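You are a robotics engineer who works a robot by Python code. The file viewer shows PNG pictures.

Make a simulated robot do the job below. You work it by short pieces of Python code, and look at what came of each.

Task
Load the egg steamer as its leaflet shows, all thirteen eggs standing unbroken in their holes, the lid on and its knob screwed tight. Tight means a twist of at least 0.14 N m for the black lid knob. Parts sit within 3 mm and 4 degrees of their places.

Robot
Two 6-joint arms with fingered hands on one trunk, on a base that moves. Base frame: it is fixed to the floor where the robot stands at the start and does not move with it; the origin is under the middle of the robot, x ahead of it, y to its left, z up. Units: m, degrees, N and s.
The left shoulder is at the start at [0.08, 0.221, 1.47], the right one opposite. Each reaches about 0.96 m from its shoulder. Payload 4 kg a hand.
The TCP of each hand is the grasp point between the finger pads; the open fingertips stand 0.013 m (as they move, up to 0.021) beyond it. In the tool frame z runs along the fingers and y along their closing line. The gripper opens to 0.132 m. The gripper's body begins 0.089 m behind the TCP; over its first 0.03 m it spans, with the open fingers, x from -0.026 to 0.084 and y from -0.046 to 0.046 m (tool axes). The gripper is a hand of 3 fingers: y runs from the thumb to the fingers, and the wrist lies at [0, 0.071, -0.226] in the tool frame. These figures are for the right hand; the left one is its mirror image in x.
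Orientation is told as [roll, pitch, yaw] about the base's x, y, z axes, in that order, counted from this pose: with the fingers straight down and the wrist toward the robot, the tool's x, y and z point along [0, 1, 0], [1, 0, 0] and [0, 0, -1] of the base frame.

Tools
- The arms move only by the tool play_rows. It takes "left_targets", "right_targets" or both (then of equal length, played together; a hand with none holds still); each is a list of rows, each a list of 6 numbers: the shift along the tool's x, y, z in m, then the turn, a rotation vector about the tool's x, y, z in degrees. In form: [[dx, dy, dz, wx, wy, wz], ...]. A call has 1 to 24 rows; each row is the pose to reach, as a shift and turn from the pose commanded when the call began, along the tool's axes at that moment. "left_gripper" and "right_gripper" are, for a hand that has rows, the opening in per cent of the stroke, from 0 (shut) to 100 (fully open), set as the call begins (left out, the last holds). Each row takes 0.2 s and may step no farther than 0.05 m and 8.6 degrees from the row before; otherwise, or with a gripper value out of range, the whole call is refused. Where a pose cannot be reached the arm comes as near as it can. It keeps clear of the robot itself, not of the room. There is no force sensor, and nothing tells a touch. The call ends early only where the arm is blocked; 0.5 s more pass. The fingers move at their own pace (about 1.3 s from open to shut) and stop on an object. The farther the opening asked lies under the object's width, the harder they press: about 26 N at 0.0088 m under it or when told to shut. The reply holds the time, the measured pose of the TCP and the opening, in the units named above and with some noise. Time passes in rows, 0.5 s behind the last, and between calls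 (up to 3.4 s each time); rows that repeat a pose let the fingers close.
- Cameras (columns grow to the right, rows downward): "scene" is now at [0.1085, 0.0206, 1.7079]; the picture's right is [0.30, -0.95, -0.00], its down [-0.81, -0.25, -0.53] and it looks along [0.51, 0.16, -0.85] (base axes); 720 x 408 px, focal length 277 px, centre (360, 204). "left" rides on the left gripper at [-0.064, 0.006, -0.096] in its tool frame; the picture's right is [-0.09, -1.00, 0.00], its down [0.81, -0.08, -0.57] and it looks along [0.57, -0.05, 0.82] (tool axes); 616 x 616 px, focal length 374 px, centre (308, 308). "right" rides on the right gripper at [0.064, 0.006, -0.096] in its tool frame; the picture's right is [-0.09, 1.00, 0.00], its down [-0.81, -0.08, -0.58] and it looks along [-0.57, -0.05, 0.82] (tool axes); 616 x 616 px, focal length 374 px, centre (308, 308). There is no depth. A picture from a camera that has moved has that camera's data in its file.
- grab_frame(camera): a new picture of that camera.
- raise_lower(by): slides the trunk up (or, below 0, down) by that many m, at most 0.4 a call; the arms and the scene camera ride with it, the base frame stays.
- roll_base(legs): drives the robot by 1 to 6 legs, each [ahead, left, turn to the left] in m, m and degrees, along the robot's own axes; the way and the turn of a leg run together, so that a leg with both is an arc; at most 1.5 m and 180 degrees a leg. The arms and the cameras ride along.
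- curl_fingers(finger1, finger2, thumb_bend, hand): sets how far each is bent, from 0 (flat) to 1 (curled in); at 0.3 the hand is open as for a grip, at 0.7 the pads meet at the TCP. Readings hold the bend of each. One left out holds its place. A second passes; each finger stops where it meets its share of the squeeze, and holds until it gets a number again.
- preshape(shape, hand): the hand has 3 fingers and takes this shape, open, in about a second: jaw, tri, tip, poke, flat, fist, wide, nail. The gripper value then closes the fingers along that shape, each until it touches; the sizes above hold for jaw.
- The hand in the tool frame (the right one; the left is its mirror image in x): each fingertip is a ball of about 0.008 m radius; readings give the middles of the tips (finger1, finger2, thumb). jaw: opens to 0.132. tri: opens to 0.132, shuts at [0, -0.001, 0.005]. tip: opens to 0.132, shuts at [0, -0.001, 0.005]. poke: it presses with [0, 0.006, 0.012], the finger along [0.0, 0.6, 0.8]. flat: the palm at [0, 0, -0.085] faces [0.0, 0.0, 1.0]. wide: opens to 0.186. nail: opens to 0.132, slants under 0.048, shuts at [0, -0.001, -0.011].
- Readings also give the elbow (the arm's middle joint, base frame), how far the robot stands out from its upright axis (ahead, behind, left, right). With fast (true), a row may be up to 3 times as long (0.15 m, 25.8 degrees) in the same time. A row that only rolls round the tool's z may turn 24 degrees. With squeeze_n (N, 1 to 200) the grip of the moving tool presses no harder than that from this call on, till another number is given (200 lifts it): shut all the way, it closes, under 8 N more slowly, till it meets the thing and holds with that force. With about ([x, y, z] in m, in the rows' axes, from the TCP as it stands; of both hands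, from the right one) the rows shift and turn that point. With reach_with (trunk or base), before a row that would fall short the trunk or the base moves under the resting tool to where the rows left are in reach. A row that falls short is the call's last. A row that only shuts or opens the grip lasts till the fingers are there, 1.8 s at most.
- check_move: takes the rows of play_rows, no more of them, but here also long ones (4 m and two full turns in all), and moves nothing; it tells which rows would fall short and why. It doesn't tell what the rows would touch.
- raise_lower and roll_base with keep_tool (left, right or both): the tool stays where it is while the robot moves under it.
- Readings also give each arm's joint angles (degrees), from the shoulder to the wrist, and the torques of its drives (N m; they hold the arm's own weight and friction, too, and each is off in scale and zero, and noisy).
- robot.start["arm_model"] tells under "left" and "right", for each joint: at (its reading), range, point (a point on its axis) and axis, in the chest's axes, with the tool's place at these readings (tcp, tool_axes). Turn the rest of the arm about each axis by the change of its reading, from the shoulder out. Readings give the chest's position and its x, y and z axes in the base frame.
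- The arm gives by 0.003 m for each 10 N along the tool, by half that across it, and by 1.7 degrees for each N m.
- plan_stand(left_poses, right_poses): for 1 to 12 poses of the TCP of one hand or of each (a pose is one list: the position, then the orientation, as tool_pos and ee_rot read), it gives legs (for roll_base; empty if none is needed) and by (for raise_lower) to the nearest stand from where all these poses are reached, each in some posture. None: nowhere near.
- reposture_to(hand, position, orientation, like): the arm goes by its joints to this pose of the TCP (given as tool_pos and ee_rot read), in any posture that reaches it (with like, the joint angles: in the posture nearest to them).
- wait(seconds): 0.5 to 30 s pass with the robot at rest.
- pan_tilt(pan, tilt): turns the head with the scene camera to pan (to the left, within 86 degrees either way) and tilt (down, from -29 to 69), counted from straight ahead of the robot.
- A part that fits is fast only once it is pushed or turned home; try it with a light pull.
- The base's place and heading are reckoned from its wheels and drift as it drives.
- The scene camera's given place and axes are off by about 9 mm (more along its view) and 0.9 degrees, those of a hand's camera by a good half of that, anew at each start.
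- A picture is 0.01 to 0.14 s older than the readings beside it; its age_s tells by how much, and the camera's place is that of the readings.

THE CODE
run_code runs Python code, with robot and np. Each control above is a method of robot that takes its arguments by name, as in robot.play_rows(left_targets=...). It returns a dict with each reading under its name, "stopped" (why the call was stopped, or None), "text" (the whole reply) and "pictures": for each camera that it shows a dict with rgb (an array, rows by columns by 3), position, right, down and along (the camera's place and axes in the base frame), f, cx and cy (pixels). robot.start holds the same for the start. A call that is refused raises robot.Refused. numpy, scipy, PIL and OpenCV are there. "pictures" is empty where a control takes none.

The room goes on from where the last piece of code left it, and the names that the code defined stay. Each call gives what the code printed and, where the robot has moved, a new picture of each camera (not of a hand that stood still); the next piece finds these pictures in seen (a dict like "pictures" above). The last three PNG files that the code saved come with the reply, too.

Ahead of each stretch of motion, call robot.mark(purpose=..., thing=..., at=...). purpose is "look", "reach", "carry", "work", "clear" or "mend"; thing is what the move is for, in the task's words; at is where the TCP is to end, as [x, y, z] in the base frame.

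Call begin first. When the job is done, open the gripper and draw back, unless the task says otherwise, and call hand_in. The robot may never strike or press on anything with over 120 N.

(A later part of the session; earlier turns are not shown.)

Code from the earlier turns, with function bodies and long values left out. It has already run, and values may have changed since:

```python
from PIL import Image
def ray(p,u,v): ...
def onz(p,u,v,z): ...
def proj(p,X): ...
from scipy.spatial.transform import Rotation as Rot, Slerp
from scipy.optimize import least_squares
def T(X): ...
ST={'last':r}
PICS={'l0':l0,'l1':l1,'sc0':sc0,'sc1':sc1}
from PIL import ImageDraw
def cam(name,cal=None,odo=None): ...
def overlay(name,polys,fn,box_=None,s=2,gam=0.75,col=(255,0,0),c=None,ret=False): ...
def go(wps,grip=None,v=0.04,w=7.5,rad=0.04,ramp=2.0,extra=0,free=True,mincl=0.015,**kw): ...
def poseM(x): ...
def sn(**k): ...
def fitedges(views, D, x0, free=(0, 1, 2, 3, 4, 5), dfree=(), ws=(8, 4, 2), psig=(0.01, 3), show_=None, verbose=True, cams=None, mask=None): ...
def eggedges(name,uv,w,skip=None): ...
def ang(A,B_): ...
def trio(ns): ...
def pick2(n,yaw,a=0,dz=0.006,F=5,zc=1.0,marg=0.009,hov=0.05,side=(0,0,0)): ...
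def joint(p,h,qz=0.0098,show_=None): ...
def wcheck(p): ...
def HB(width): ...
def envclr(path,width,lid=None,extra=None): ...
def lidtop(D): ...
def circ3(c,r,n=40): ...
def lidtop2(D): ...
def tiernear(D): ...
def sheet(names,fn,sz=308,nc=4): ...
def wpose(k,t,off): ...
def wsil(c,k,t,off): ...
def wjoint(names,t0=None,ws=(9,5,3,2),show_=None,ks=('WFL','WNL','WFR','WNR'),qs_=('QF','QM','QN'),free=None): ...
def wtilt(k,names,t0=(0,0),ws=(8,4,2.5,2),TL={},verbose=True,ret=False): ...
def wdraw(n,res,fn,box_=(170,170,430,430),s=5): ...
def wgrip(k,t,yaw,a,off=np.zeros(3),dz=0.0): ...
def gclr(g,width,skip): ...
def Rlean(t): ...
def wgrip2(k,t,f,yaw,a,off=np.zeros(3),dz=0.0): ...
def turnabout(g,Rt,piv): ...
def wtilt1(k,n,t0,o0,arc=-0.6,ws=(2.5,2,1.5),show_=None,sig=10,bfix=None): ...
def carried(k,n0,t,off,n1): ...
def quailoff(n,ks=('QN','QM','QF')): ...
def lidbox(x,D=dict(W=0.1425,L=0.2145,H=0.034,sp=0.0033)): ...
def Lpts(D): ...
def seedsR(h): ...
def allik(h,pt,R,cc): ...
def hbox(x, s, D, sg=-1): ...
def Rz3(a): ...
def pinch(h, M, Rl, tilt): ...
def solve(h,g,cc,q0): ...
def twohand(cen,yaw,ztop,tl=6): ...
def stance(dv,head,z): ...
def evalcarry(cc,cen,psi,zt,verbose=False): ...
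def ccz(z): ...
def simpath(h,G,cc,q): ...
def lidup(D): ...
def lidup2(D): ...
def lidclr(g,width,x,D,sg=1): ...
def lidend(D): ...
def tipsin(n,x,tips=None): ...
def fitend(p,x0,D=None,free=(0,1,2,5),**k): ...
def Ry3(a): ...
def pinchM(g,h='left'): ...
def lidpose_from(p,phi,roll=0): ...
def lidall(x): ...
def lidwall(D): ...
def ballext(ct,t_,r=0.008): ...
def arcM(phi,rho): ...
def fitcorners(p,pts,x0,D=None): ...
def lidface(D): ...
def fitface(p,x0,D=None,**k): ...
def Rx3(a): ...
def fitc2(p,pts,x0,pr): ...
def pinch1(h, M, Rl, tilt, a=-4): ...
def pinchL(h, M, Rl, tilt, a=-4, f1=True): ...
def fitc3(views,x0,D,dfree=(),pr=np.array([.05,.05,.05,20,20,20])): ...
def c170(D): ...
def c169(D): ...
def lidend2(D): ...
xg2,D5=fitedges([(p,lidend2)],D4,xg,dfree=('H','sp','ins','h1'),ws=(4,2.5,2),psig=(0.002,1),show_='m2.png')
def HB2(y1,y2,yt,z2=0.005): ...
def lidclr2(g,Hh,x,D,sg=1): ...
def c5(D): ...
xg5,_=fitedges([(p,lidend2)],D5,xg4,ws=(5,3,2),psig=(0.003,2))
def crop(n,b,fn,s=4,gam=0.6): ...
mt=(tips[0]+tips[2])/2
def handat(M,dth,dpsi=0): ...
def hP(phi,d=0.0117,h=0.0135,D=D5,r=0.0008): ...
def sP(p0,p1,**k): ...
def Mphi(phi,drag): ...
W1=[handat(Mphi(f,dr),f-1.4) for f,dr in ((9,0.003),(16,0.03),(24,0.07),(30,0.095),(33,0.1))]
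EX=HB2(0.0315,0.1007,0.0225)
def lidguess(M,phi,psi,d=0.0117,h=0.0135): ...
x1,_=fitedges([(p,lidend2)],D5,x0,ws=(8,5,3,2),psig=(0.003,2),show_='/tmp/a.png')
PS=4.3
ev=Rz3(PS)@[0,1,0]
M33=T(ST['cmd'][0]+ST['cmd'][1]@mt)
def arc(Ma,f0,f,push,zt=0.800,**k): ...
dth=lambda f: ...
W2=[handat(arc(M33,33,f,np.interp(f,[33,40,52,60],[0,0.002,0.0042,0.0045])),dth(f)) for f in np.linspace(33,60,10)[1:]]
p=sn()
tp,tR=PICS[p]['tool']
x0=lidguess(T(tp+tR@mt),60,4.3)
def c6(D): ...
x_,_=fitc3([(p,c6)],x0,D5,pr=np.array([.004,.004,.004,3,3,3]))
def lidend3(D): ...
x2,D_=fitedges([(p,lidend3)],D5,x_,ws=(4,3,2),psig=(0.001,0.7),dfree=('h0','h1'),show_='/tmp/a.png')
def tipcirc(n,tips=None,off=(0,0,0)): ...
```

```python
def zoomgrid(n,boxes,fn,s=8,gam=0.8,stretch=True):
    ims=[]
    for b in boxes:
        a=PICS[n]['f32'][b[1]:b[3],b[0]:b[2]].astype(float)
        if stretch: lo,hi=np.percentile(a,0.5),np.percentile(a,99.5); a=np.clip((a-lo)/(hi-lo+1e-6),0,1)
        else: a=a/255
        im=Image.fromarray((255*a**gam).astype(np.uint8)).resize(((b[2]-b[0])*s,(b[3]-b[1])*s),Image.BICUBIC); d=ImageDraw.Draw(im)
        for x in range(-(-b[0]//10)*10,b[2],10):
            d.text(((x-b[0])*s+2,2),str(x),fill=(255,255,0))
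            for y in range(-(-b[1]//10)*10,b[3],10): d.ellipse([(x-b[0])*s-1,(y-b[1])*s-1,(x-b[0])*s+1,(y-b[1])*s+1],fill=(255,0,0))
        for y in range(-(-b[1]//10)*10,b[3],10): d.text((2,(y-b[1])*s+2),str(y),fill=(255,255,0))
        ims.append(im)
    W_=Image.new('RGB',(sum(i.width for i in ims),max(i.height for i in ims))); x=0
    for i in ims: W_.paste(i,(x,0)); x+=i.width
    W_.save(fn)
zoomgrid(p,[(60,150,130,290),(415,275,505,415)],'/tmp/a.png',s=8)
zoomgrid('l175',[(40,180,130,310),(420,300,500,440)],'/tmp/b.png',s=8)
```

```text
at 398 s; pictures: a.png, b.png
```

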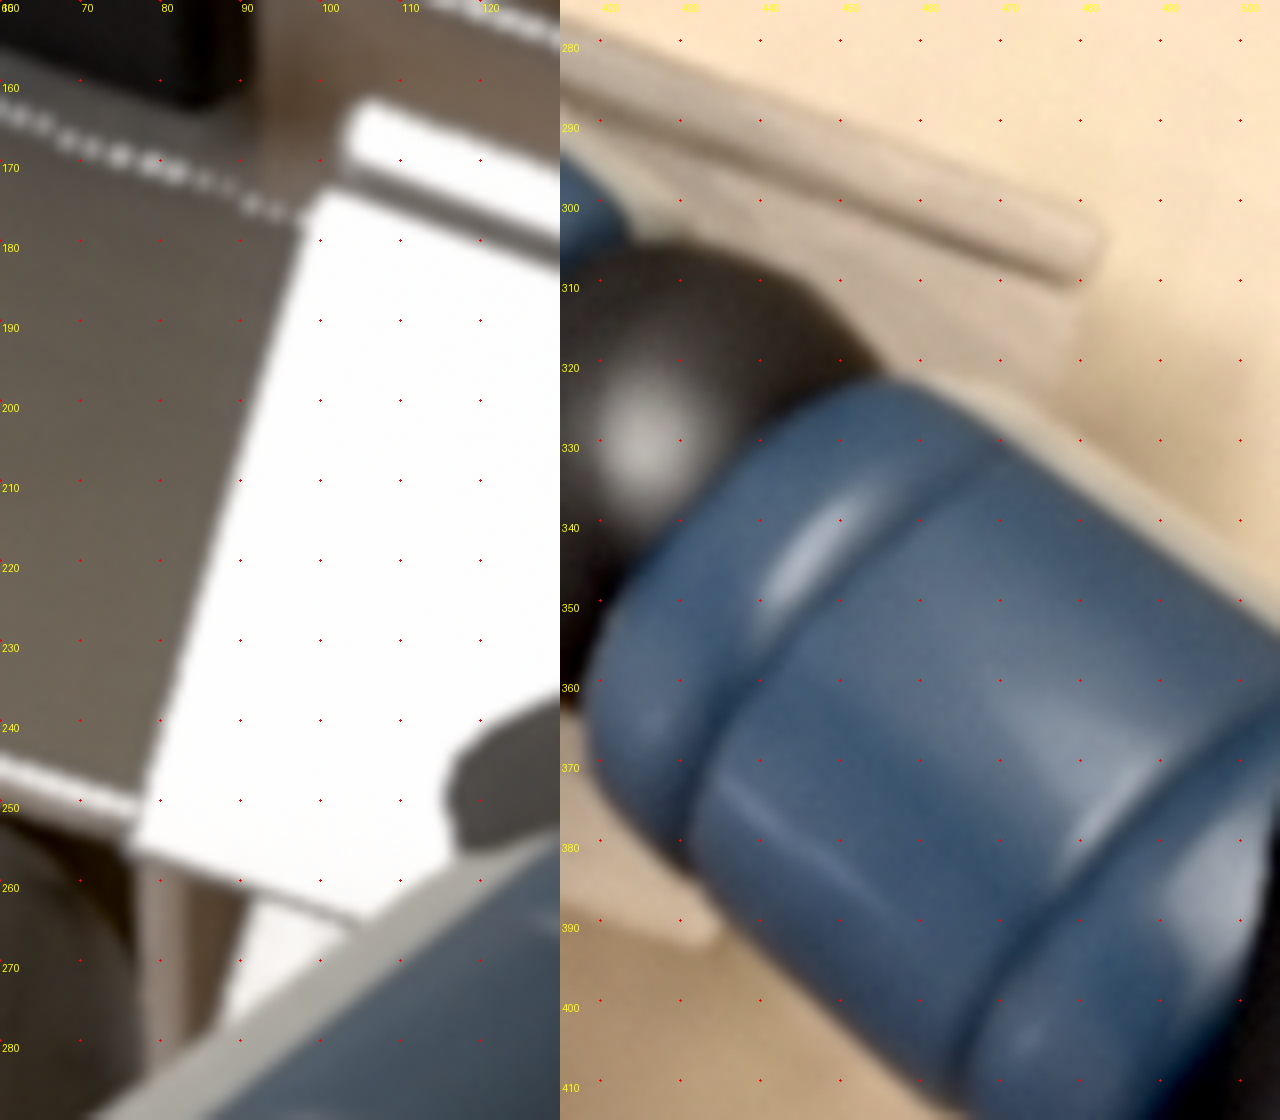

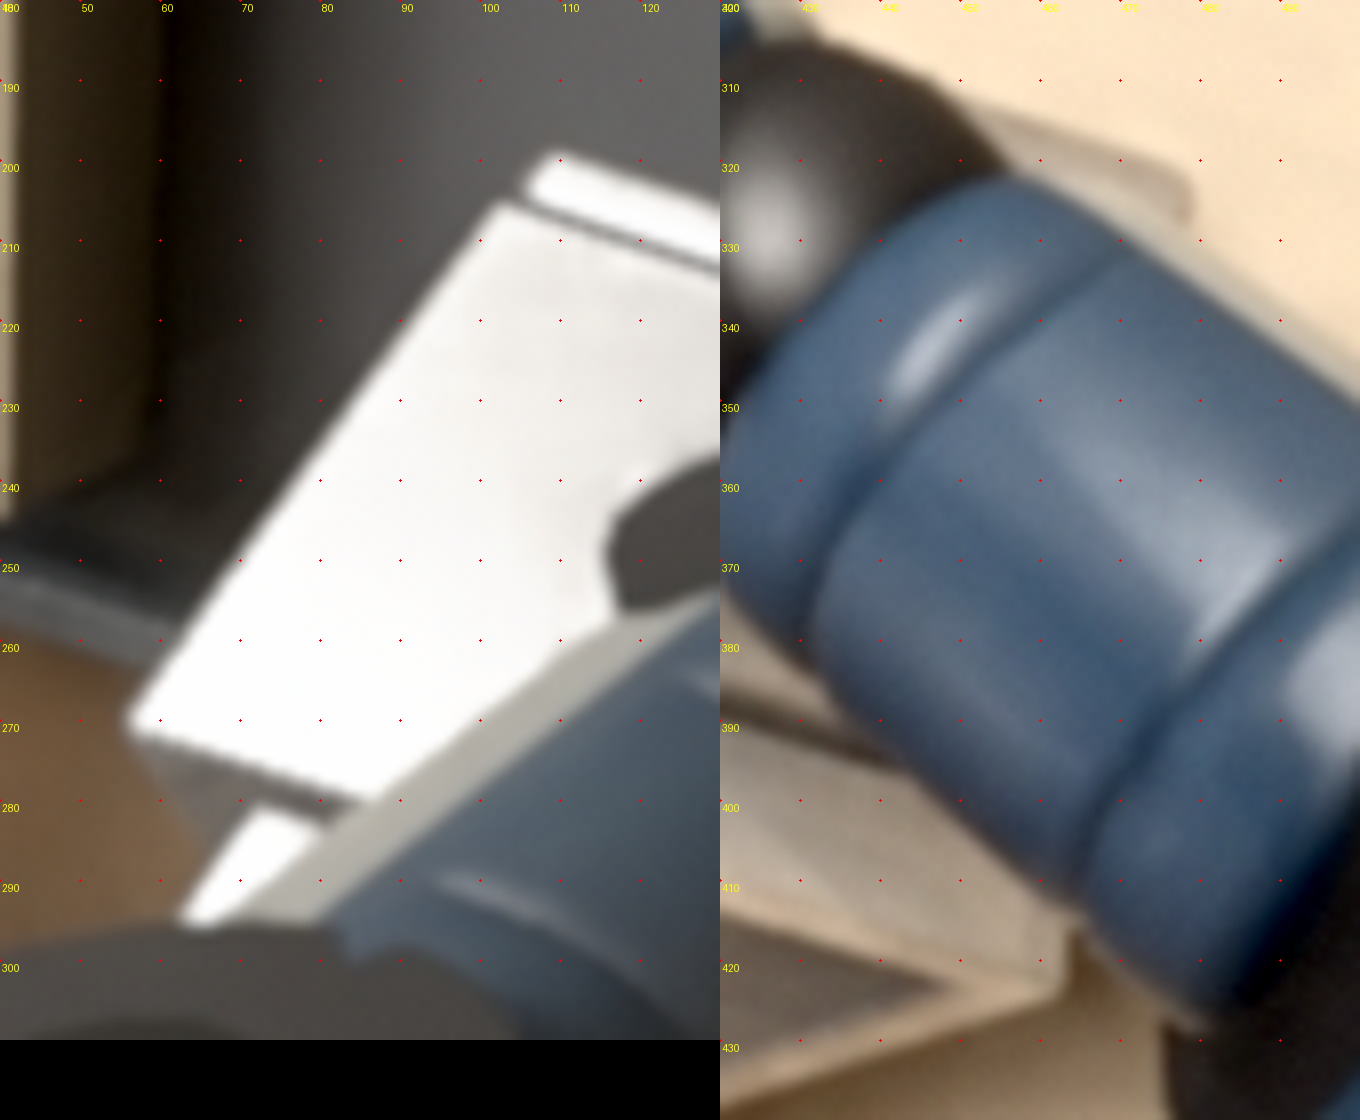

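```python
def c7(D):
    w,l,i,Hs,H=D['W']/2,D['L']/2,D['ins'],D['H']+D['sp'],D['H']
    return [((-w,l,0),(104.3,161.8)),((w,l,0),(484.5,302.2)),((-w,l,H),(76.3,256.3)),((w-i,l-i,Hs),(434.3,394.0)),((0,0,-0.012),(297,227))]
def c8(D):
    w,l,i,Hs,H=D['W']/2,D['L']/2,D['ins'],D['H']+D['sp'],D['H']
    return [((-w,l,0),(108.3,198.4)),((w,l,0),(479.3,322)),((-w,l,H),(55.3,270.8)),((w-i,l-i,Hs),(462.8,424.8)),((w-i,-l+i,Hs),(316,472)),((-w+i,-l+i,Hs),(153,425.5))]
for n,c_,xx in (('l175',c8,x1),('l176',c7,x0)):
    x_,DD=fitc3([(n,c_)],xx,D5,dfree=('sp',),pr=np.array([.02,.02,.02,5,5,5]))
    o,R=poseM(x_); print(((tipsin(n,x_)-[0,D5['L']/2,0])*1000).round(1)[[0,2]].tolist(),'foot',(o+R@[0.0215,-D5['L']/2-0.018,0.009]).round(4),(o+R@[-0.0215,-D5['L']/2-0.018,0.009]).round(4),'M',T(PICS[n]['tool'][0]+PICS[n]['tool'][1]@mt).round(4))
    overlay(n,tipcirc(n)+hbox(x_,1,DD,1),'/tmp/%s.png'%n,box_=(170,190,450,370),s=4.5,gam=0.6)
x2=x_
```

```text
[ 0.879   0.      0.8593 33.1758 -2.4952  3.1752  0.0076] [-0.7  0.3  0.2  0.1  0.6 -0.3 -0.1 -0.1  0.4  0.2 -0.4 -0.3  0.   0.  -0.1  0.   0.   0.1  0.5]
[[-28.0, 13.5, 15.0], [29.6, 12.5, 13.5]] foot [ 0.9091 -0.1077  0.7996] [ 0.8662 -0.1101  0.7977] M [0.8725 0.0914 0.9361]
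[ 0.8783 -0.0459  0.8981 58.6424  0.241   0.7787  0.0085] [-0.5  0.1  0.8  0.2  0.5 -0.2 -0.7 -0.4 -0.2  0.3 -0.2 -0.2 -0.1 -0.3  0.  -0.7  0.8]
[[-28.9, 13.8, 14.2], [28.6, 16.2, 12.3]] foot [ 0.9003 -0.1181  0.7963] [ 0.8573 -0.1187  0.7965] M [0.8791 0.0054 1.0084]
at 398 s; pictures: l175.png, l176.png
```

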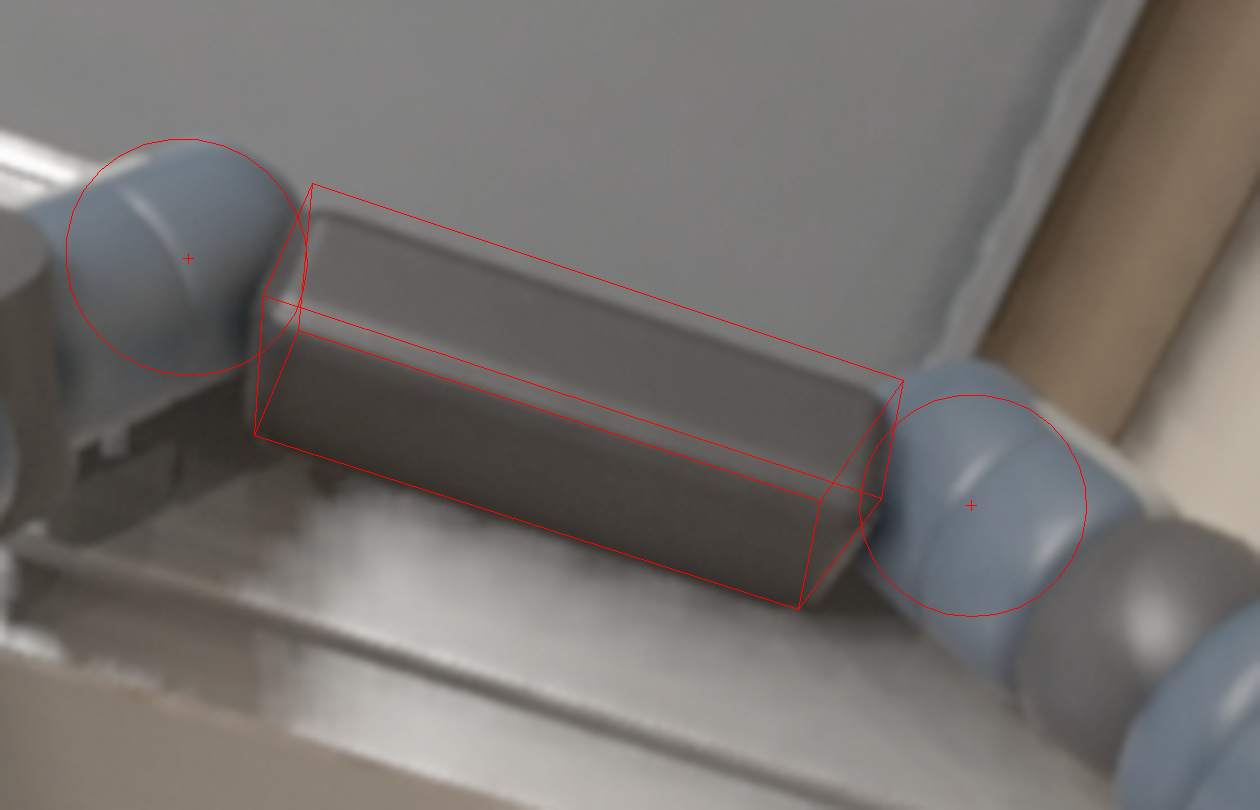

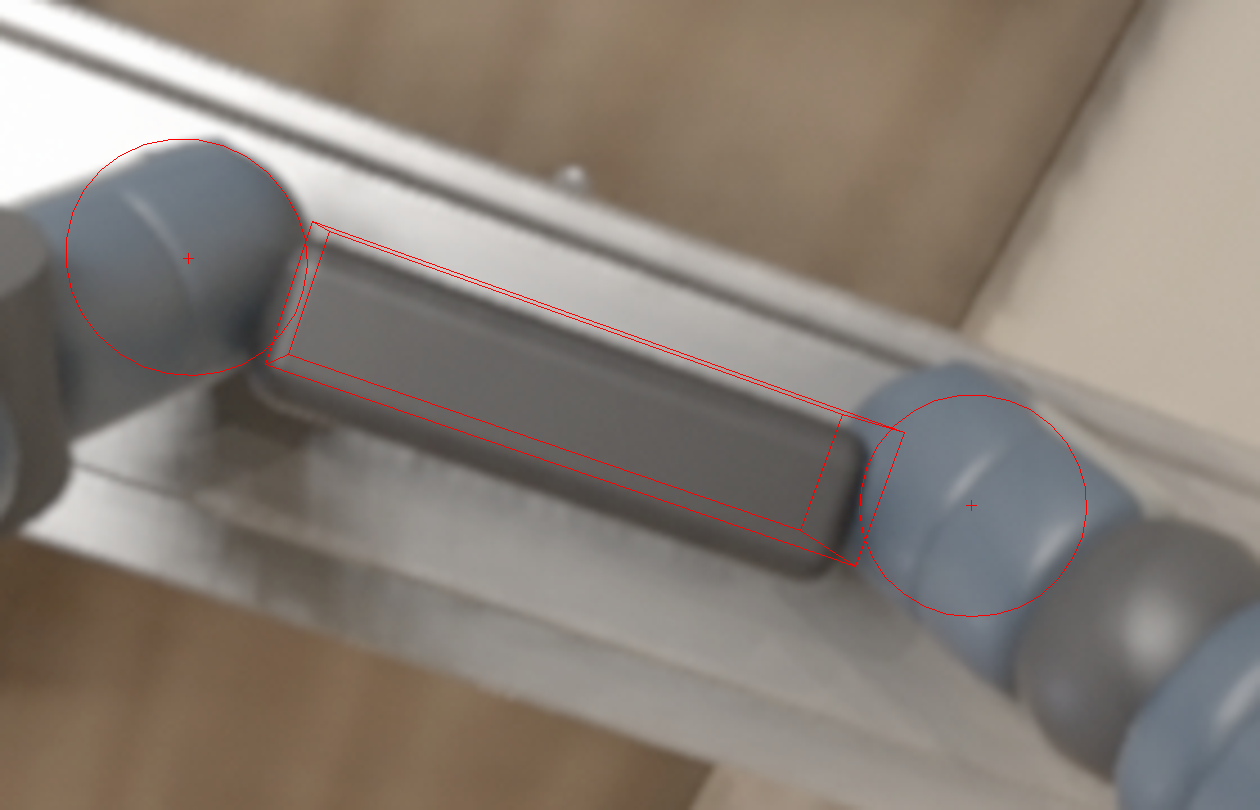

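```python
cp=lambda x,y:(170+x/4.5,190+y/4.5)
def raydist(c,uv,a,b):
    o,d=ray(c,*uv); e=(b-a)/np.linalg.norm(b-a); n=np.cross(d,e); n/=np.linalg.norm(n); return abs((a-o)@n)
def hedges(D):
    r=D['r']; l=D['L']/2; x=D['hw']-r; yo=l+D['hd']-r; yi=l+r; z0=D['h0']+r; z1=D['h1']-r
    return dict(o0=((-x,yo,z0),(x,yo,z0)),o1=((-x,yo,z1),(x,yo,z1)),i1=((-x,yi,z1),(x,yi,z1)),i0=((-x,yi,z0),(x,yi,z0)),oL=((-x,yo,z0),(-x,yo,z1)),oR=((x,yo,z0),(x,yo,z1)),tL=((-x,yi,z1),(-x,yo,z1)),tR=((x,yi,z1),(x,yo,z1)))
HP={'l176':dict(o0=[(330,245),(840,424)],o1=[(290,410),(800,578)],oL=[(300,258),(254,368)],oR=[(868,462),(830,565)]),
    'l175':dict(o0=[(330,209),(865,390)],i1=[(265,442),(800,604)],oL=[(308,220),(257,308)],tL=[(250,325),(248,420)],oR=[(888,415),(883,500)],tR=[(872,524),(815,595)])}
HL={'l175':[(285,312),(855,497)]}
keys=['hw','hd','h0','h1','sp','H']; D6=dict(D5,r=0.0015,hw=0.022,h0=0.010,h1=0.022,sp=0.007)
def fj(z,foot=1):
    D=dict(D6); D.update(zip(keys,z[12:])); out=[]
    for n,c_,x in (('l175',c8,z[:6]),('l176',c7,z[6:12])):
        o,R=poseM(x); c=cam(n); E=hedges(D)
        for P,uv in c_(D): out+=list((proj(c,R@np.array(P)+o)-uv)/(0.7 if P[2]>=0 else 2))
        for k,pts in HP[n].items():
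            for q_ in pts: out.append((raydist(c,cp(*q_),R@np.array(E[k][0])+o,R@np.array(E[k][1])+o)-D['r'])/0.0002)
        for q_ in HL.get(n,[]): out.append(raydist(c,cp(*q_),R@np.array(E['o1'][0])+o,R@np.array(E['o1'][1])+o)/0.0005)
        f=min((o+R@[s*(D['hw']-D['r']),-D['L']/2-D['hd']+D['r'],D['h0']+D['r']])[2] for s in(-1,1))-D['r']; out.append(foot*(f-0.800)/0.0012)
    return np.array(out)
for foot in (0,1):
    s=least_squares(fj,np.r_[x1,x2,[D6[k] for k in keys]],args=(foot,),x_scale=([.001]*3+[.5]*3)*2+[.001]*len(keys))
    DD=dict(D6); DD.update(zip(keys,s.x[12:])); print({k:round(float(DD[k]),4) for k in keys},'cost',round(s.cost,1))
    for n,x in (('l175',s.x[:6]),('l176',s.x[6:12])):
        o,R=poseM(x); print(n,x.round(4),((tipsin(n,x)-[0,D5['L']/2,0])*1000).round(1)[[0,2]].tolist(),'foot',(o+R@[0,-DD['L']/2-DD['hd'],DD['h0']]).round(4))
print(s.fun.round(1))
overlay('l176',tipcirc('l176')+hbox(s.x[6:12],1,DD,1),'/tmp/a.png',box_=(170,190,450,370),s=4.5,gam=0.6)
overlay('l175',tipcirc('l175')+hbox(s.x[:6],1,DD,1),'/tmp/b.png',box_=(170,190,450,370),s=4.5,gam=0.6)
```

```text
{'hw': 0.0216, 'hd': 0.0202, 'h0': 0.0111, 'h1': 0.0222, 'sp': 0.0079, 'H': 0.0321} cost 65.1
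l175 [ 0.8789 -0.0003  0.8587 33.2563 -2.4466  3.2266] [[-27.9, 14.2, 15.2], [29.7, 13.2, 13.7]] foot [ 0.8878 -0.1122  0.7985]
l176 [ 0.878  -0.0488  0.9    56.612   0.4917  0.5949] [[-29.3, 13.2, 15.0], [28.3, 15.9, 13.2]] foot [ 0.878  -0.1279  0.8002]
{'hw': 0.0216, 'hd': 0.0202, 'h0': 0.0111, 'h1': 0.0222, 'sp': 0.0079, 'H': 0.0321} cost 66.1
l175 [ 0.8789 -0.0003  0.8588 33.2117 -2.4523  3.2241] [[-27.9, 14.1, 15.1], [29.7, 13.1, 13.7]] foot [ 0.8878 -0.1122  0.7987]
l176 [ 0.878  -0.0487  0.8999 56.6922  0.4911  0.5875] [[-29.3, 13.2, 15.0], [28.3, 15.9, 13.2]] foot [ 0.8779 -0.1276  0.8   ]
[-0.7  1.9 -1.4  0.3  1.4  1.5 -1.8  1.1  0.3  0.4 -0.5  0.2 -0.2 -1.2 -3.9 -0.6 -4.4 -0.6  0.4 -0.5 -3.2  0.3 -0.9 -1.9  1.5  1.6 -1.3  0.1 -1.3  1.5 -0.5
 -1.2 -0.8  2.1 -1.1 -1.3  2.6  0.2  1.  -0.1 -1.7  1.2  4.  -3.  -2.6  0.4]
at 398 s; pictures: a.png, b.png
```

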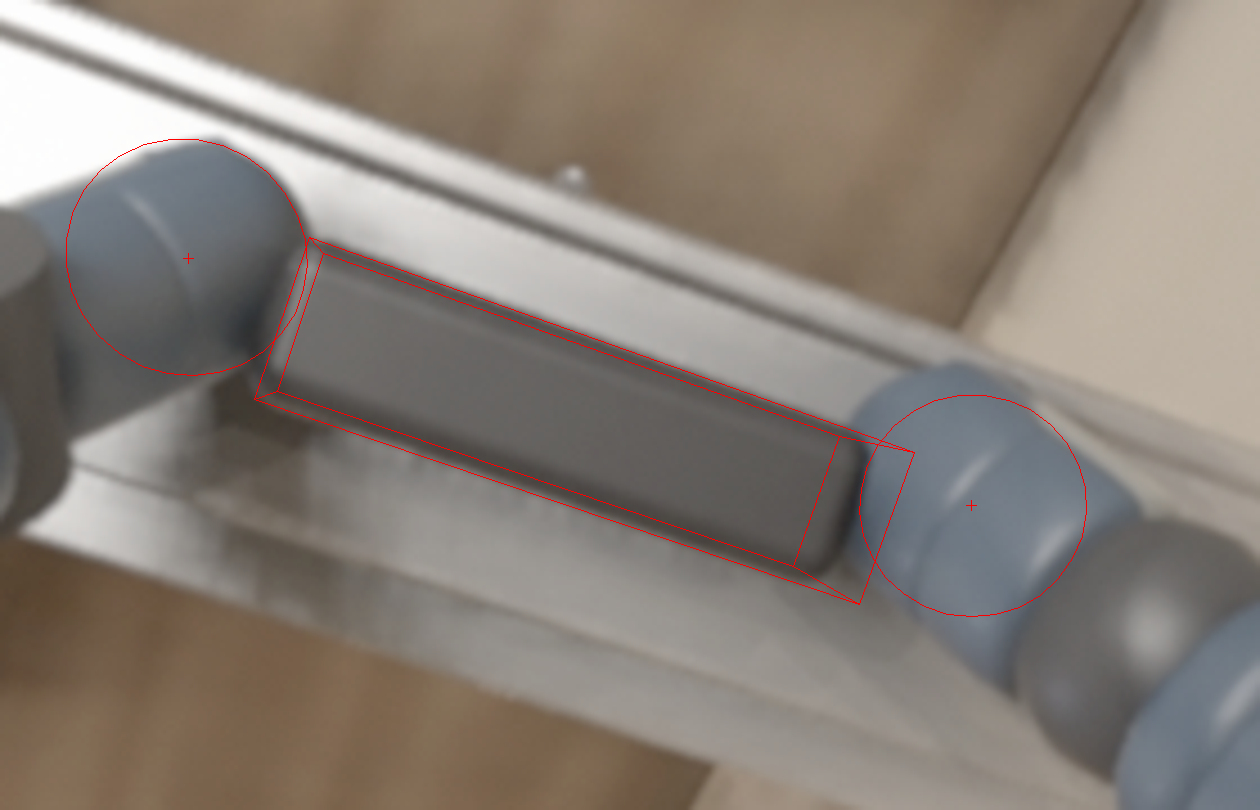

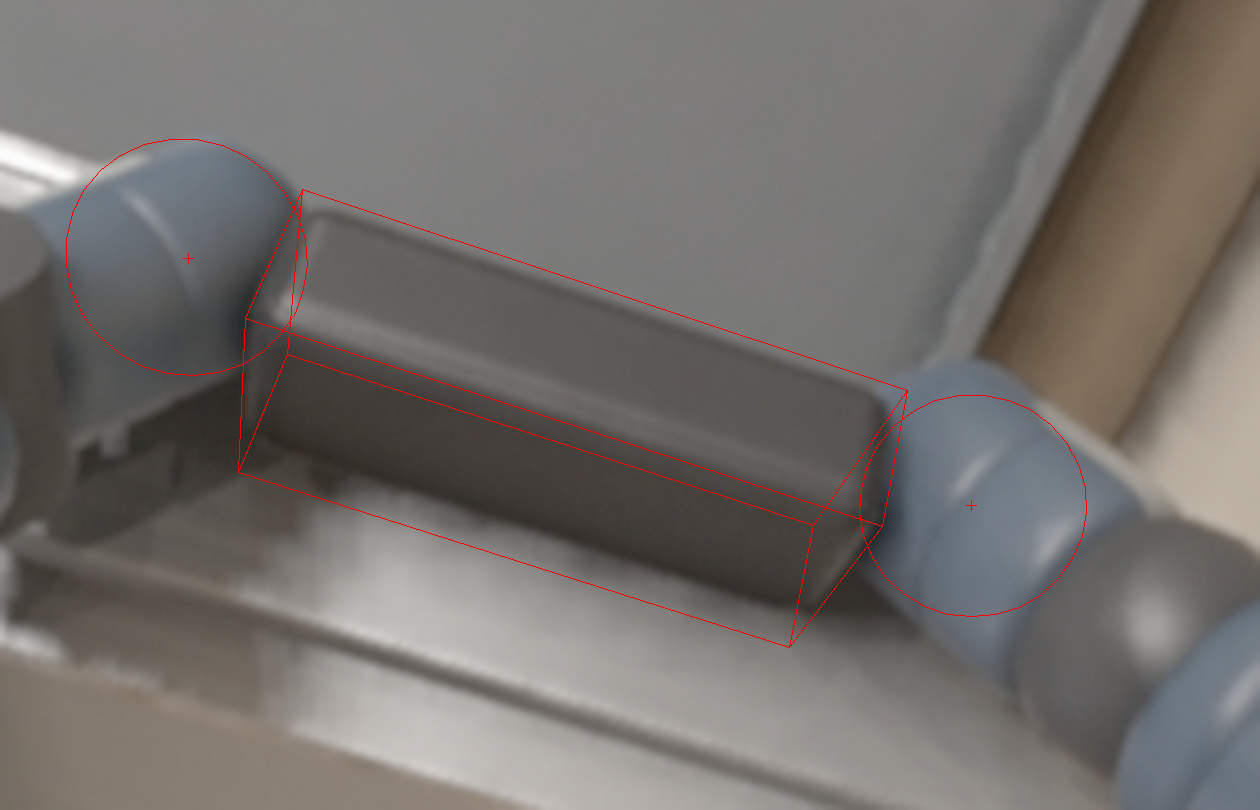

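```python
D7=dict(D5,hd=0.018,h0=0.0105,h1=0.022,sp=0.0078,hw=0.0217)
kk=dict(d=0.0135,h=0.014,D=D7)
M58=T(ST['cmd'][0]+ST['cmd'][1]@mt); from scipy.optimize import brentq
f0=brentq(lambda f:0.8+hP(f,**kk)-M58[2],40,80); print(M58,f0)
PS=2.5; ev=Rz3(PS)@[0,1,0]
fs=np.linspace(f0,33,10)[1:]; d0=dth(60)
W3=[handat(arc(M58,f0,f,np.interp(f,[33,50,f0],[0.003,0.0012,0]),**kk),d0+(31.6-d0)*(f0-f)/(f0-33)) for f in fs]
print([T(g[0]+g[1]@mt).round(4).tolist() for g in W3])
robot.mark(purpose='mend',thing='lid',at=[float(a) for a in W3[-1][0]])
r=go(W3,v=0.014,w=3.5,rad=0.005,free=False)
p=sn(); print(p)
def pair(ns,b,fn,s=4,gam=0.6):
    Image.fromarray(np.vstack([np.array(Image.fromarray((255*(PICS[n]['rgb'][b[1]:b[3],b[0]:b[2]]/255.)**gam).astype(np.uint8)).resize((int((b[2]-b[0])*s),int((b[3]-b[1])*s)),Image.BICUBIC)) for n in ns])).save(fn)
pair(['l175',p],(170,205,450,345),'/tmp/a.png',4.5)
```

```text
[0.8802 0.0049 1.0085] 57.70787283499083
[[0.8797, 0.0145, 1.0018], [0.8793, 0.0237, 0.9946], [0.8789, 0.0326, 0.9871], [0.8786, 0.0412, 0.9792], [0.8782, 0.0494, 0.9709], [0.8779, 0.0571, 0.9623], [0.8776, 0.0645, 0.9533], [0.8773, 0.0713, 0.9439], [0.877, 0.0778, 0.9343]]
rows 10 err 0.0 leaflet clear 0.187 jump 2 qend [   9.   38.    0.   61.  -24.  -69. -152.] min [   7.   38.    0.   61.  -24.  -78. -152.] max [   9.   42.    0.   67.  -16.  -69. -150.]
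t 400.4 TCP(table) [0.8817 0.0726 0.9382] rpy(table) [  -7.8   -2.6 -164.4] w 0.0412 q [9.5, 37.4, 0.0, 62.0, -23.7, -69.1, -152.4] chest z 1.4234
  meas-cmd mm [-1.7 -0.2 -0.1] deg [-0.07  0.08  0.02] tips [[-0.0129, 0.0338, 0.0071], [0.0125, 0.1007, -0.0107], [-0.001, -0.0224, 0.0022]] tq [-1.18, 20.0, -0.43, 6.74, -0.29, 0.46, 0.06]
l177
at 400 s; pictures: scene, left, a.png
```

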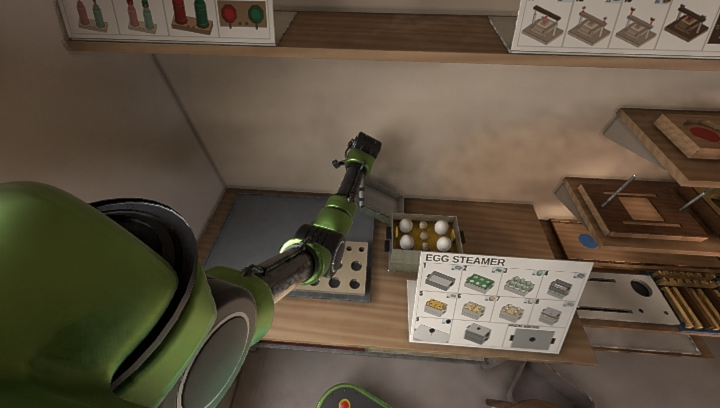

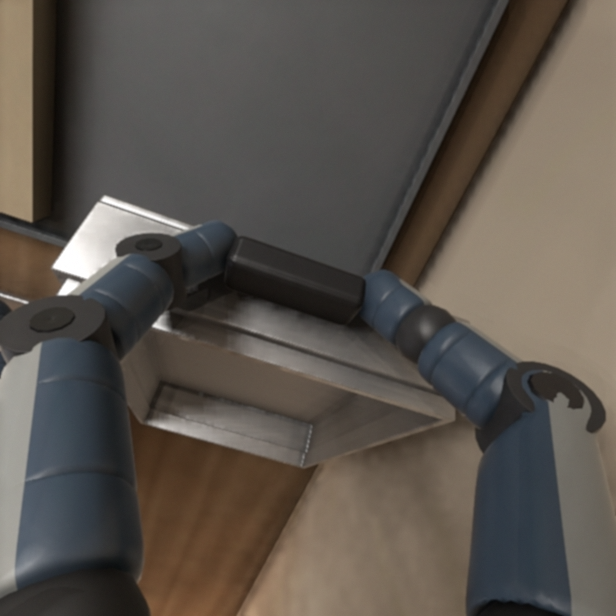

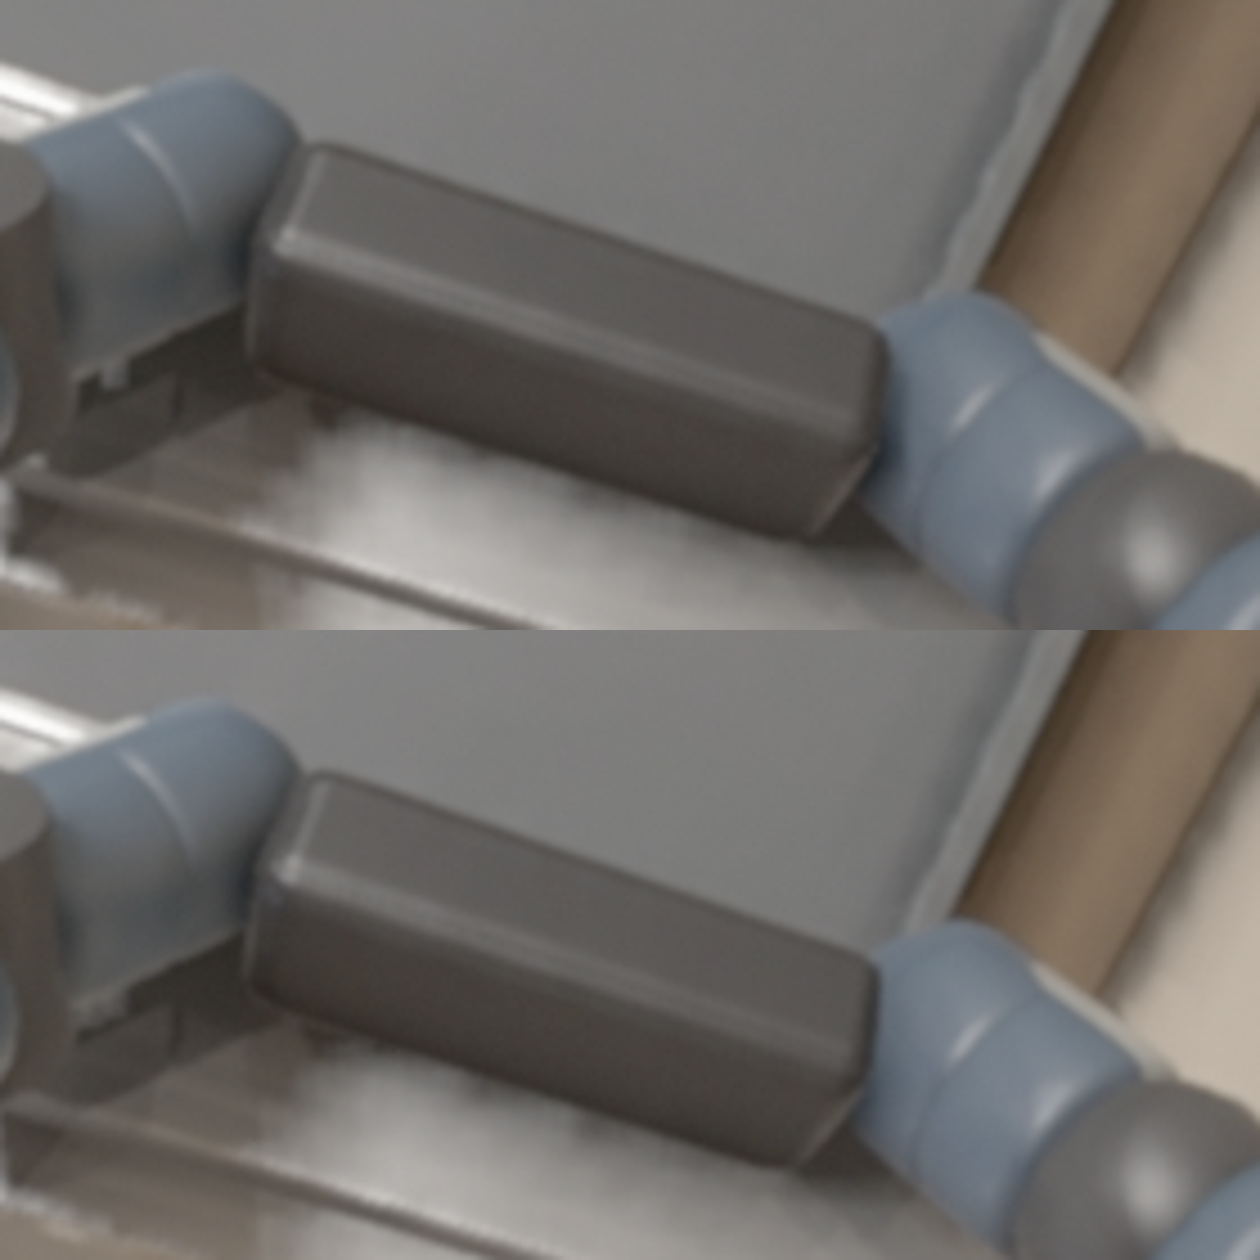

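```python
zoomgrid(p,[(40,180,130,310),(420,300,500,440)],'/tmp/a.png',s=8)
zoomgrid(p,[(125,400,175,450),(280,440,330,490)],'/tmp/b.png',s=10)
res={}
for n,xx in (('l174',xg5),('l175',x1),(p,lidguess(T(PICS[p]['tool'][0]+PICS[p]['tool'][1]@mt),33,1.0))):
    x_,_=fitedges([(n,lidend2)],D7,xx,ws=(10,6,3,2),psig=(0.004,3),show_='/tmp/c.png'); res[n]=x_
    tt=np.array([[-0.0123,0.0326,0.0069],[0.0125,0.1007,-0.0107],[-0.0005,-0.0225,0.0033]])
    print(n,((tipsin(n,x_,tt)-[0,D5['L']/2,0])*1000).round(1)[[0,2]].tolist())
```

```text
pose [ 0.8876 -0.084   0.8102] [1.41 0.78 5.99] {} sd [0.0001 0.0001 0.0001 0.0489 0.0954 0.0846]
    [(9, 0.6), (19, 0.5), (12, -0.3), (23, -0.0), (4, -0.0), (7, 0.6), (5, -0.4), (19, 0.2), (16, 0.1), (24, -0.0), (24, 0.0)]
l174 [[-26.6, 13.2, 14.7], [29.8, 10.5, 14.8]]
pose [0.8792 0.0004 0.8588] [32.95 -2.29  3.91] {} sd [0.0001 0.0001 0.0002 0.05   0.0801 0.0739]
    [(3, -1.2), (19, 0.4), (10, -0.3), (23, -0.0), (4, -0.9), (4, -0.8), (24, 0.2), (21, 0.4), (24, 0.1), (24, -0.1), (20, 0.1)]
l175 [[-26.1, 13.4, 16.1], [30.3, 11.3, 14.1]]
pose [ 0.8779 -0.0153  0.8565] [32.56 -0.25  2.32] {} sd [0.0001 0.0001 0.0001 0.05   0.081  0.079 ]
    [(2, 0.7), (19, 0.6), (13, -0.3), (23, -0.1), (4, -0.3), (4, -0.7), (24, 0.2), (22, 0.4), (24, 0.3), (24, -0.1), (23, 1.2)]
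l177 [[-26.0, 13.4, 16.4], [30.4, 13.8, 15.4]]
at 400 s; pictures: a.png, b.png, c.png
```

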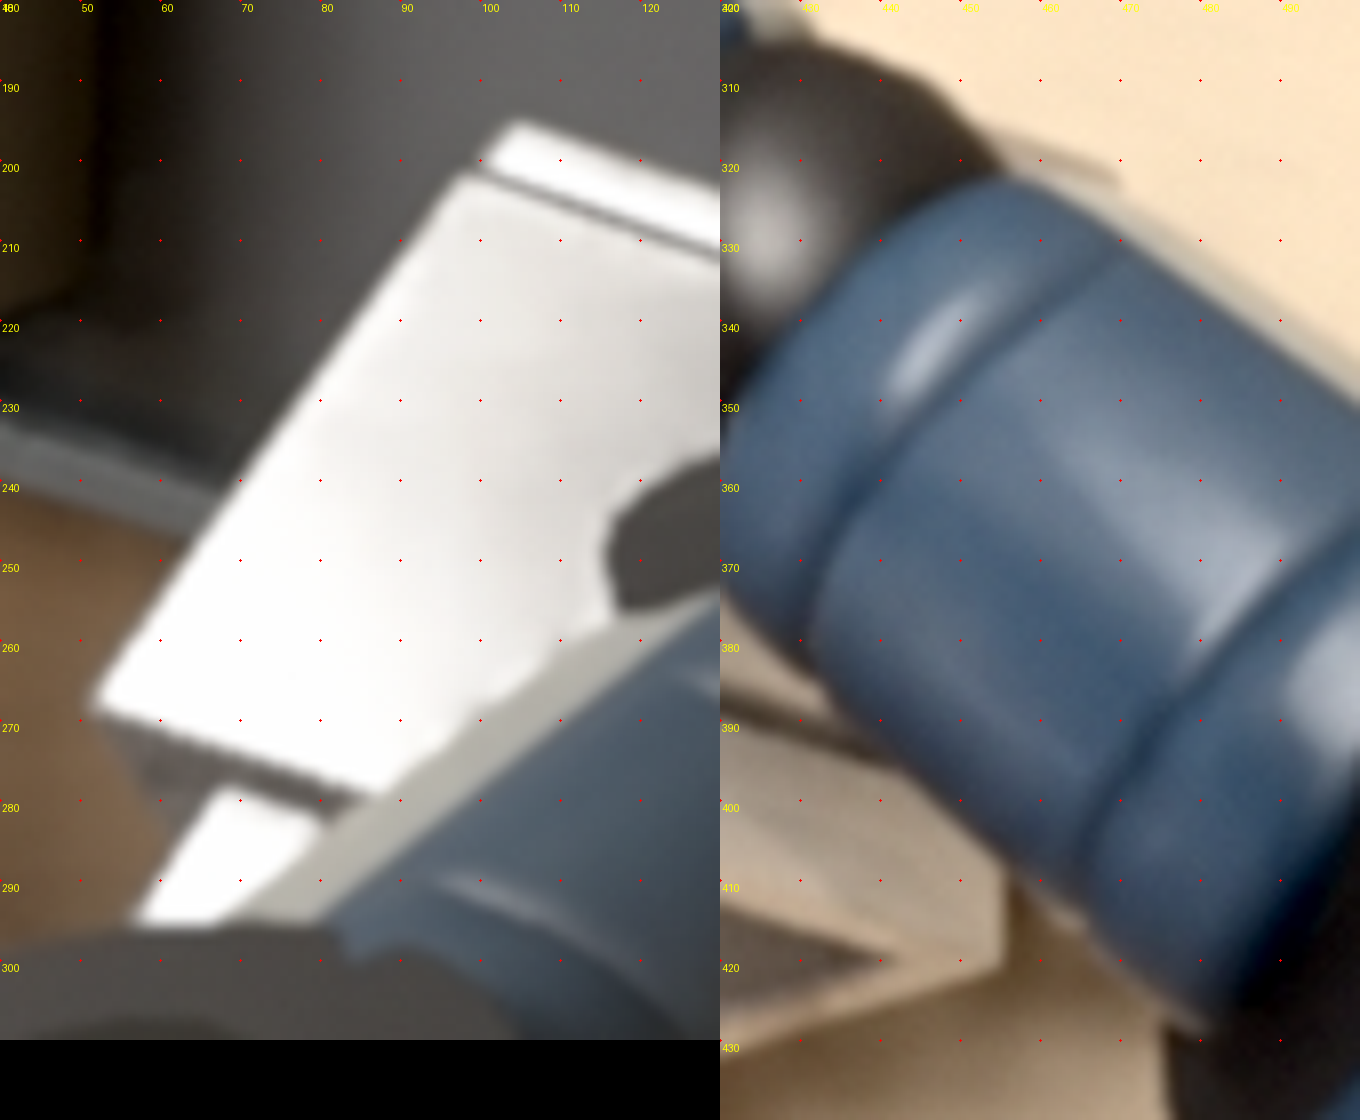

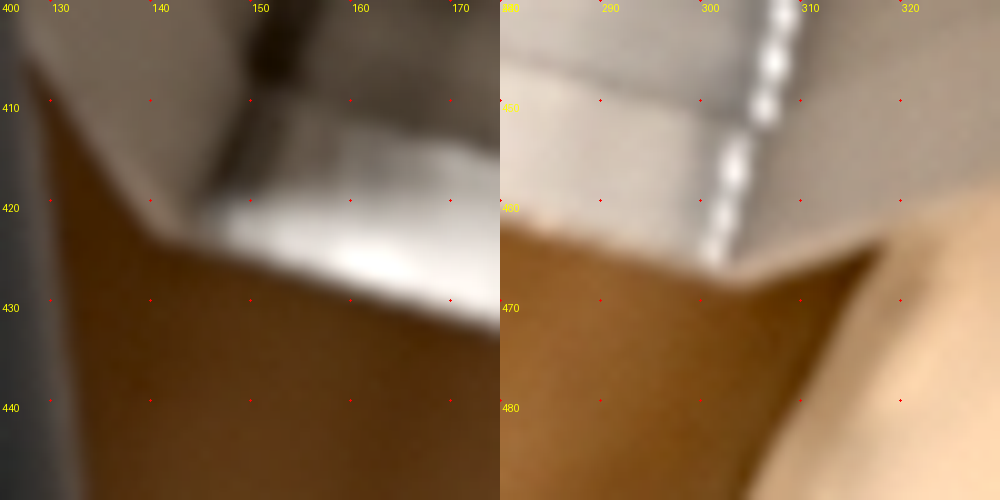

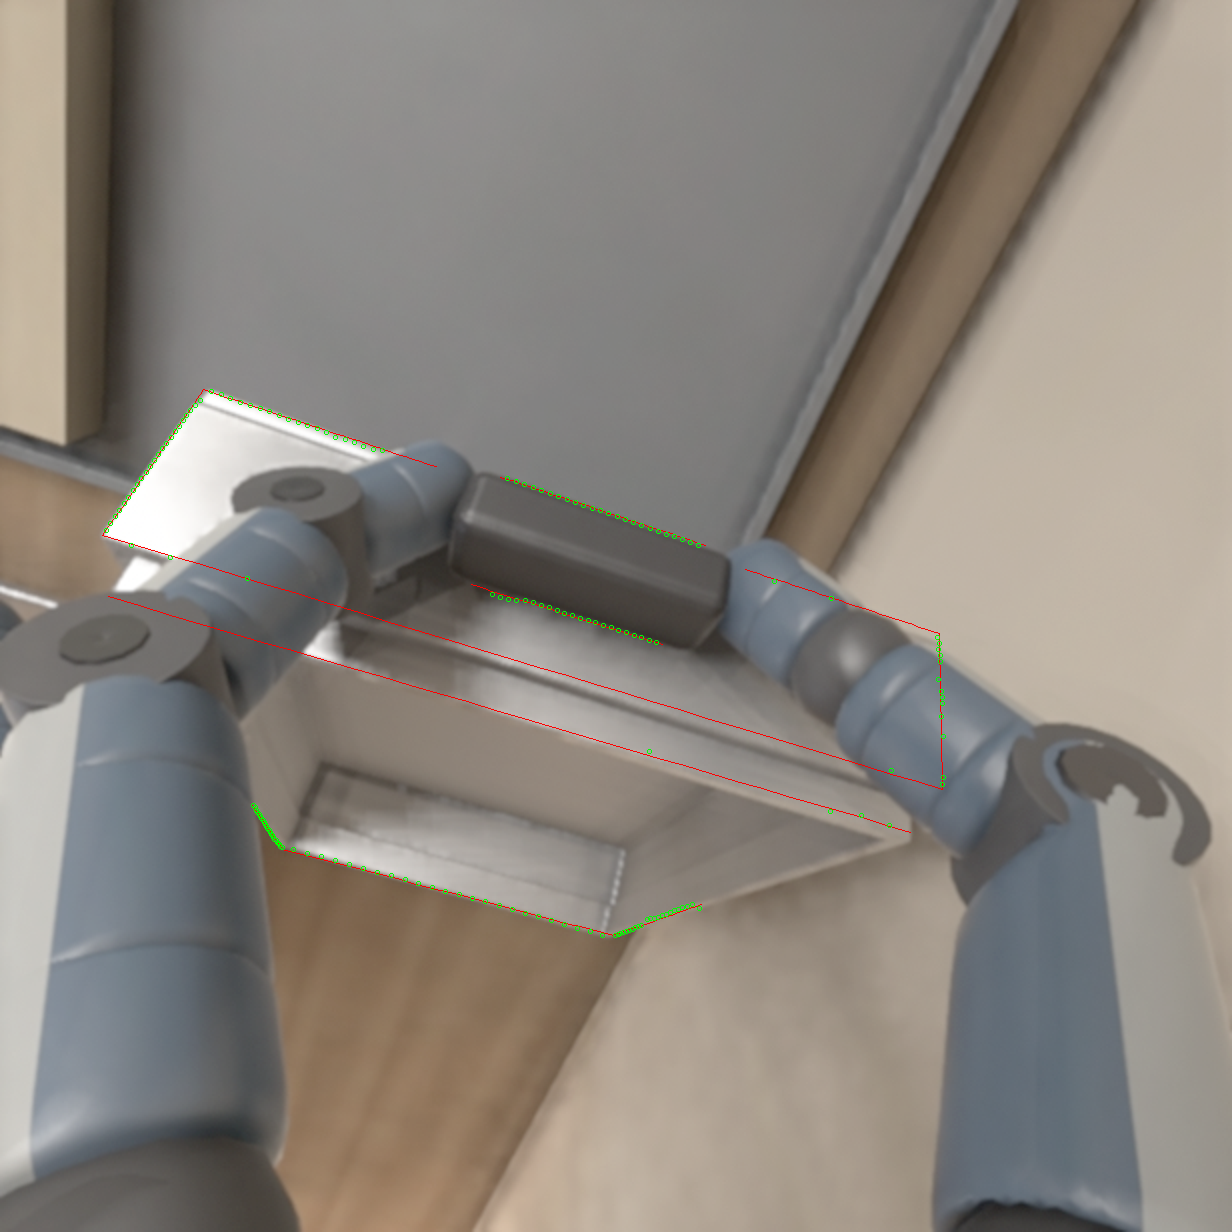

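```python
c_=cam('l176'); print('tray rim',onz(c_,391,178,0.812).round(4),onz(c_,200,103,0.812).round(4),onz(c_,200,94,0.812).round(4))
def c9(D):
    w,l,i,Hs,H=D['W']/2,D['L']/2,D['ins'],D['H']+D['sp'],D['H']
    return [((-w,l,0),(103.8,194.8)),((w,l,0),(469.7,322)),((-w,l,H),(51,268.6)),((w-i,l-i,Hs),(455.2,421.2)),((w-i,-l+i,Hs),(303.8,469)),((-w+i,-l+i,Hs),(140.6,424.2))]
for n,c__ in (('l175',c8),('l177',c9)):
    x3,_=fitc3([(n,c__)],res[n],D7,pr=np.array([.02,.02,.02,5,5,5])); print(n,((tipsin(n,x3,tt)-[0,D5['L']/2,0])*1000).round(1)[[0,2]].tolist())
M33=T(ST['cmd'][0]+ST['cmd'][1]@mt); f0=brentq(lambda f:0.8+hP(f,**kk)-M33[2],20,80); print(M33,f0)
def rest(drag,f):
    M=arc(M33,f0,f,0,**kk)+ev*drag; o,R=poseM(lidguess(M,f,2.3,d=0.0135,h=0.014)); return M,(o+R@[0,0,-0.012]).round(4)
for f in (20,12,9.3): print(f,rest(0.022,f))
```

```text
tray rim [ 0.9368 -0.0065  0.812 ] [ 0.7856 -0.0106  0.812 ] [ 0.7845 -0.0049  0.812 ]
[ 0.8789  0.0001  0.8592 33.2042 -2.4634  3.1922] [-0.7  0.2  0.1 -0.1  0.6 -0.2 -0.1  0.2  0.4  0.1 -0.4 -0.2 -0.  -0.   0.   0.1 -0.  -0.1]
l175 [[-26.7, 13.2, 15.3], [29.7, 11.6, 12.8]]
[ 0.8778 -0.0158  0.8571 32.675  -0.4986  1.6651] [-0.7  0.6  0.4 -0.3  0.6 -0.5 -0.4  0.3  0.9  0.  -0.9 -0.2 -0.  -0.   0.   0.  -0.1 -0.1]
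l177 [[-26.6, 13.4, 15.6], [29.8, 14.2, 14.1]]
[0.877  0.0778 0.9343] 32.54043065050832
20 (array([0.8749, 0.1244, 0.8907]), array([0.8791, 0.0205, 0.8252]))
12 (array([0.8745, 0.135 , 0.8608]), array([0.879 , 0.023 , 0.8104]))
9.3 (array([0.8744, 0.1376, 0.8505]), array([0.879 , 0.0233, 0.8054]))
at 400 s; pictures: none, as the robot has not moved
```

```python
W4=[handat(rest(dr,f)[0],31.6-(f0-f)) for f,dr in ((27,0.006),(20,0.013),(14,0.016),(10.5,0.016),(9.2,0.016))]
envclr(W4,0.04,extra=EX)
robot.mark(purpose='mend',thing='lid',at=[float(a) for a in W4[-1][0]])
r=go(W4,v=0.013,w=3.2,rad=0.005,ramp=3,free=False)
p=sn(); print(p)
overlay(p,lidall(lidguess(T(PICS[p]['tool'][0]+PICS[p]['tool'][1]@mt),9.3,2.0,d=0.0138,h=0.015)),'/tmp/a.png',s=2,gam=0.6)
```

```text
clear mm {'steamer': (114.5, 0), 'eggs': (150.1, 0), 'wall': (26.9, 0), 'shelf': (238.2, 0), 'table': (33.8, 4), 'leaflet': (294.4, 0)}
rows 11 err 0.0 leaflet clear 0.191 jump 4 qend [  23.   35.    0.   53.    6.  -53. -163.] min [  10.   34.    0.   53.  -24.  -69. -163.] max [  23.   38.    0.   62.    6.  -53. -152.]
t 403.1 TCP(table) [0.8811 0.1298 0.8573] rpy(table) [  15.2   -7.4 -166. ] w 0.0412 q [23.9, 34.2, 0.0, 53.5, 6.2, -52.8, -164.0] chest z 1.4227
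  meas-cmd mm [0.1 1.  1.5] deg [-0.13 -0.    0.14] tips [[-0.0129, 0.0338, 0.0071], [0.0125, 0.1007, -0.0107], [-0.001, -0.0224, 0.0022]] tq [-0.48, 19.13, -0.45, 6.49, 0.34, 0.61, 0.05]
l178
at 403 s; pictures: scene, left, a.png
```

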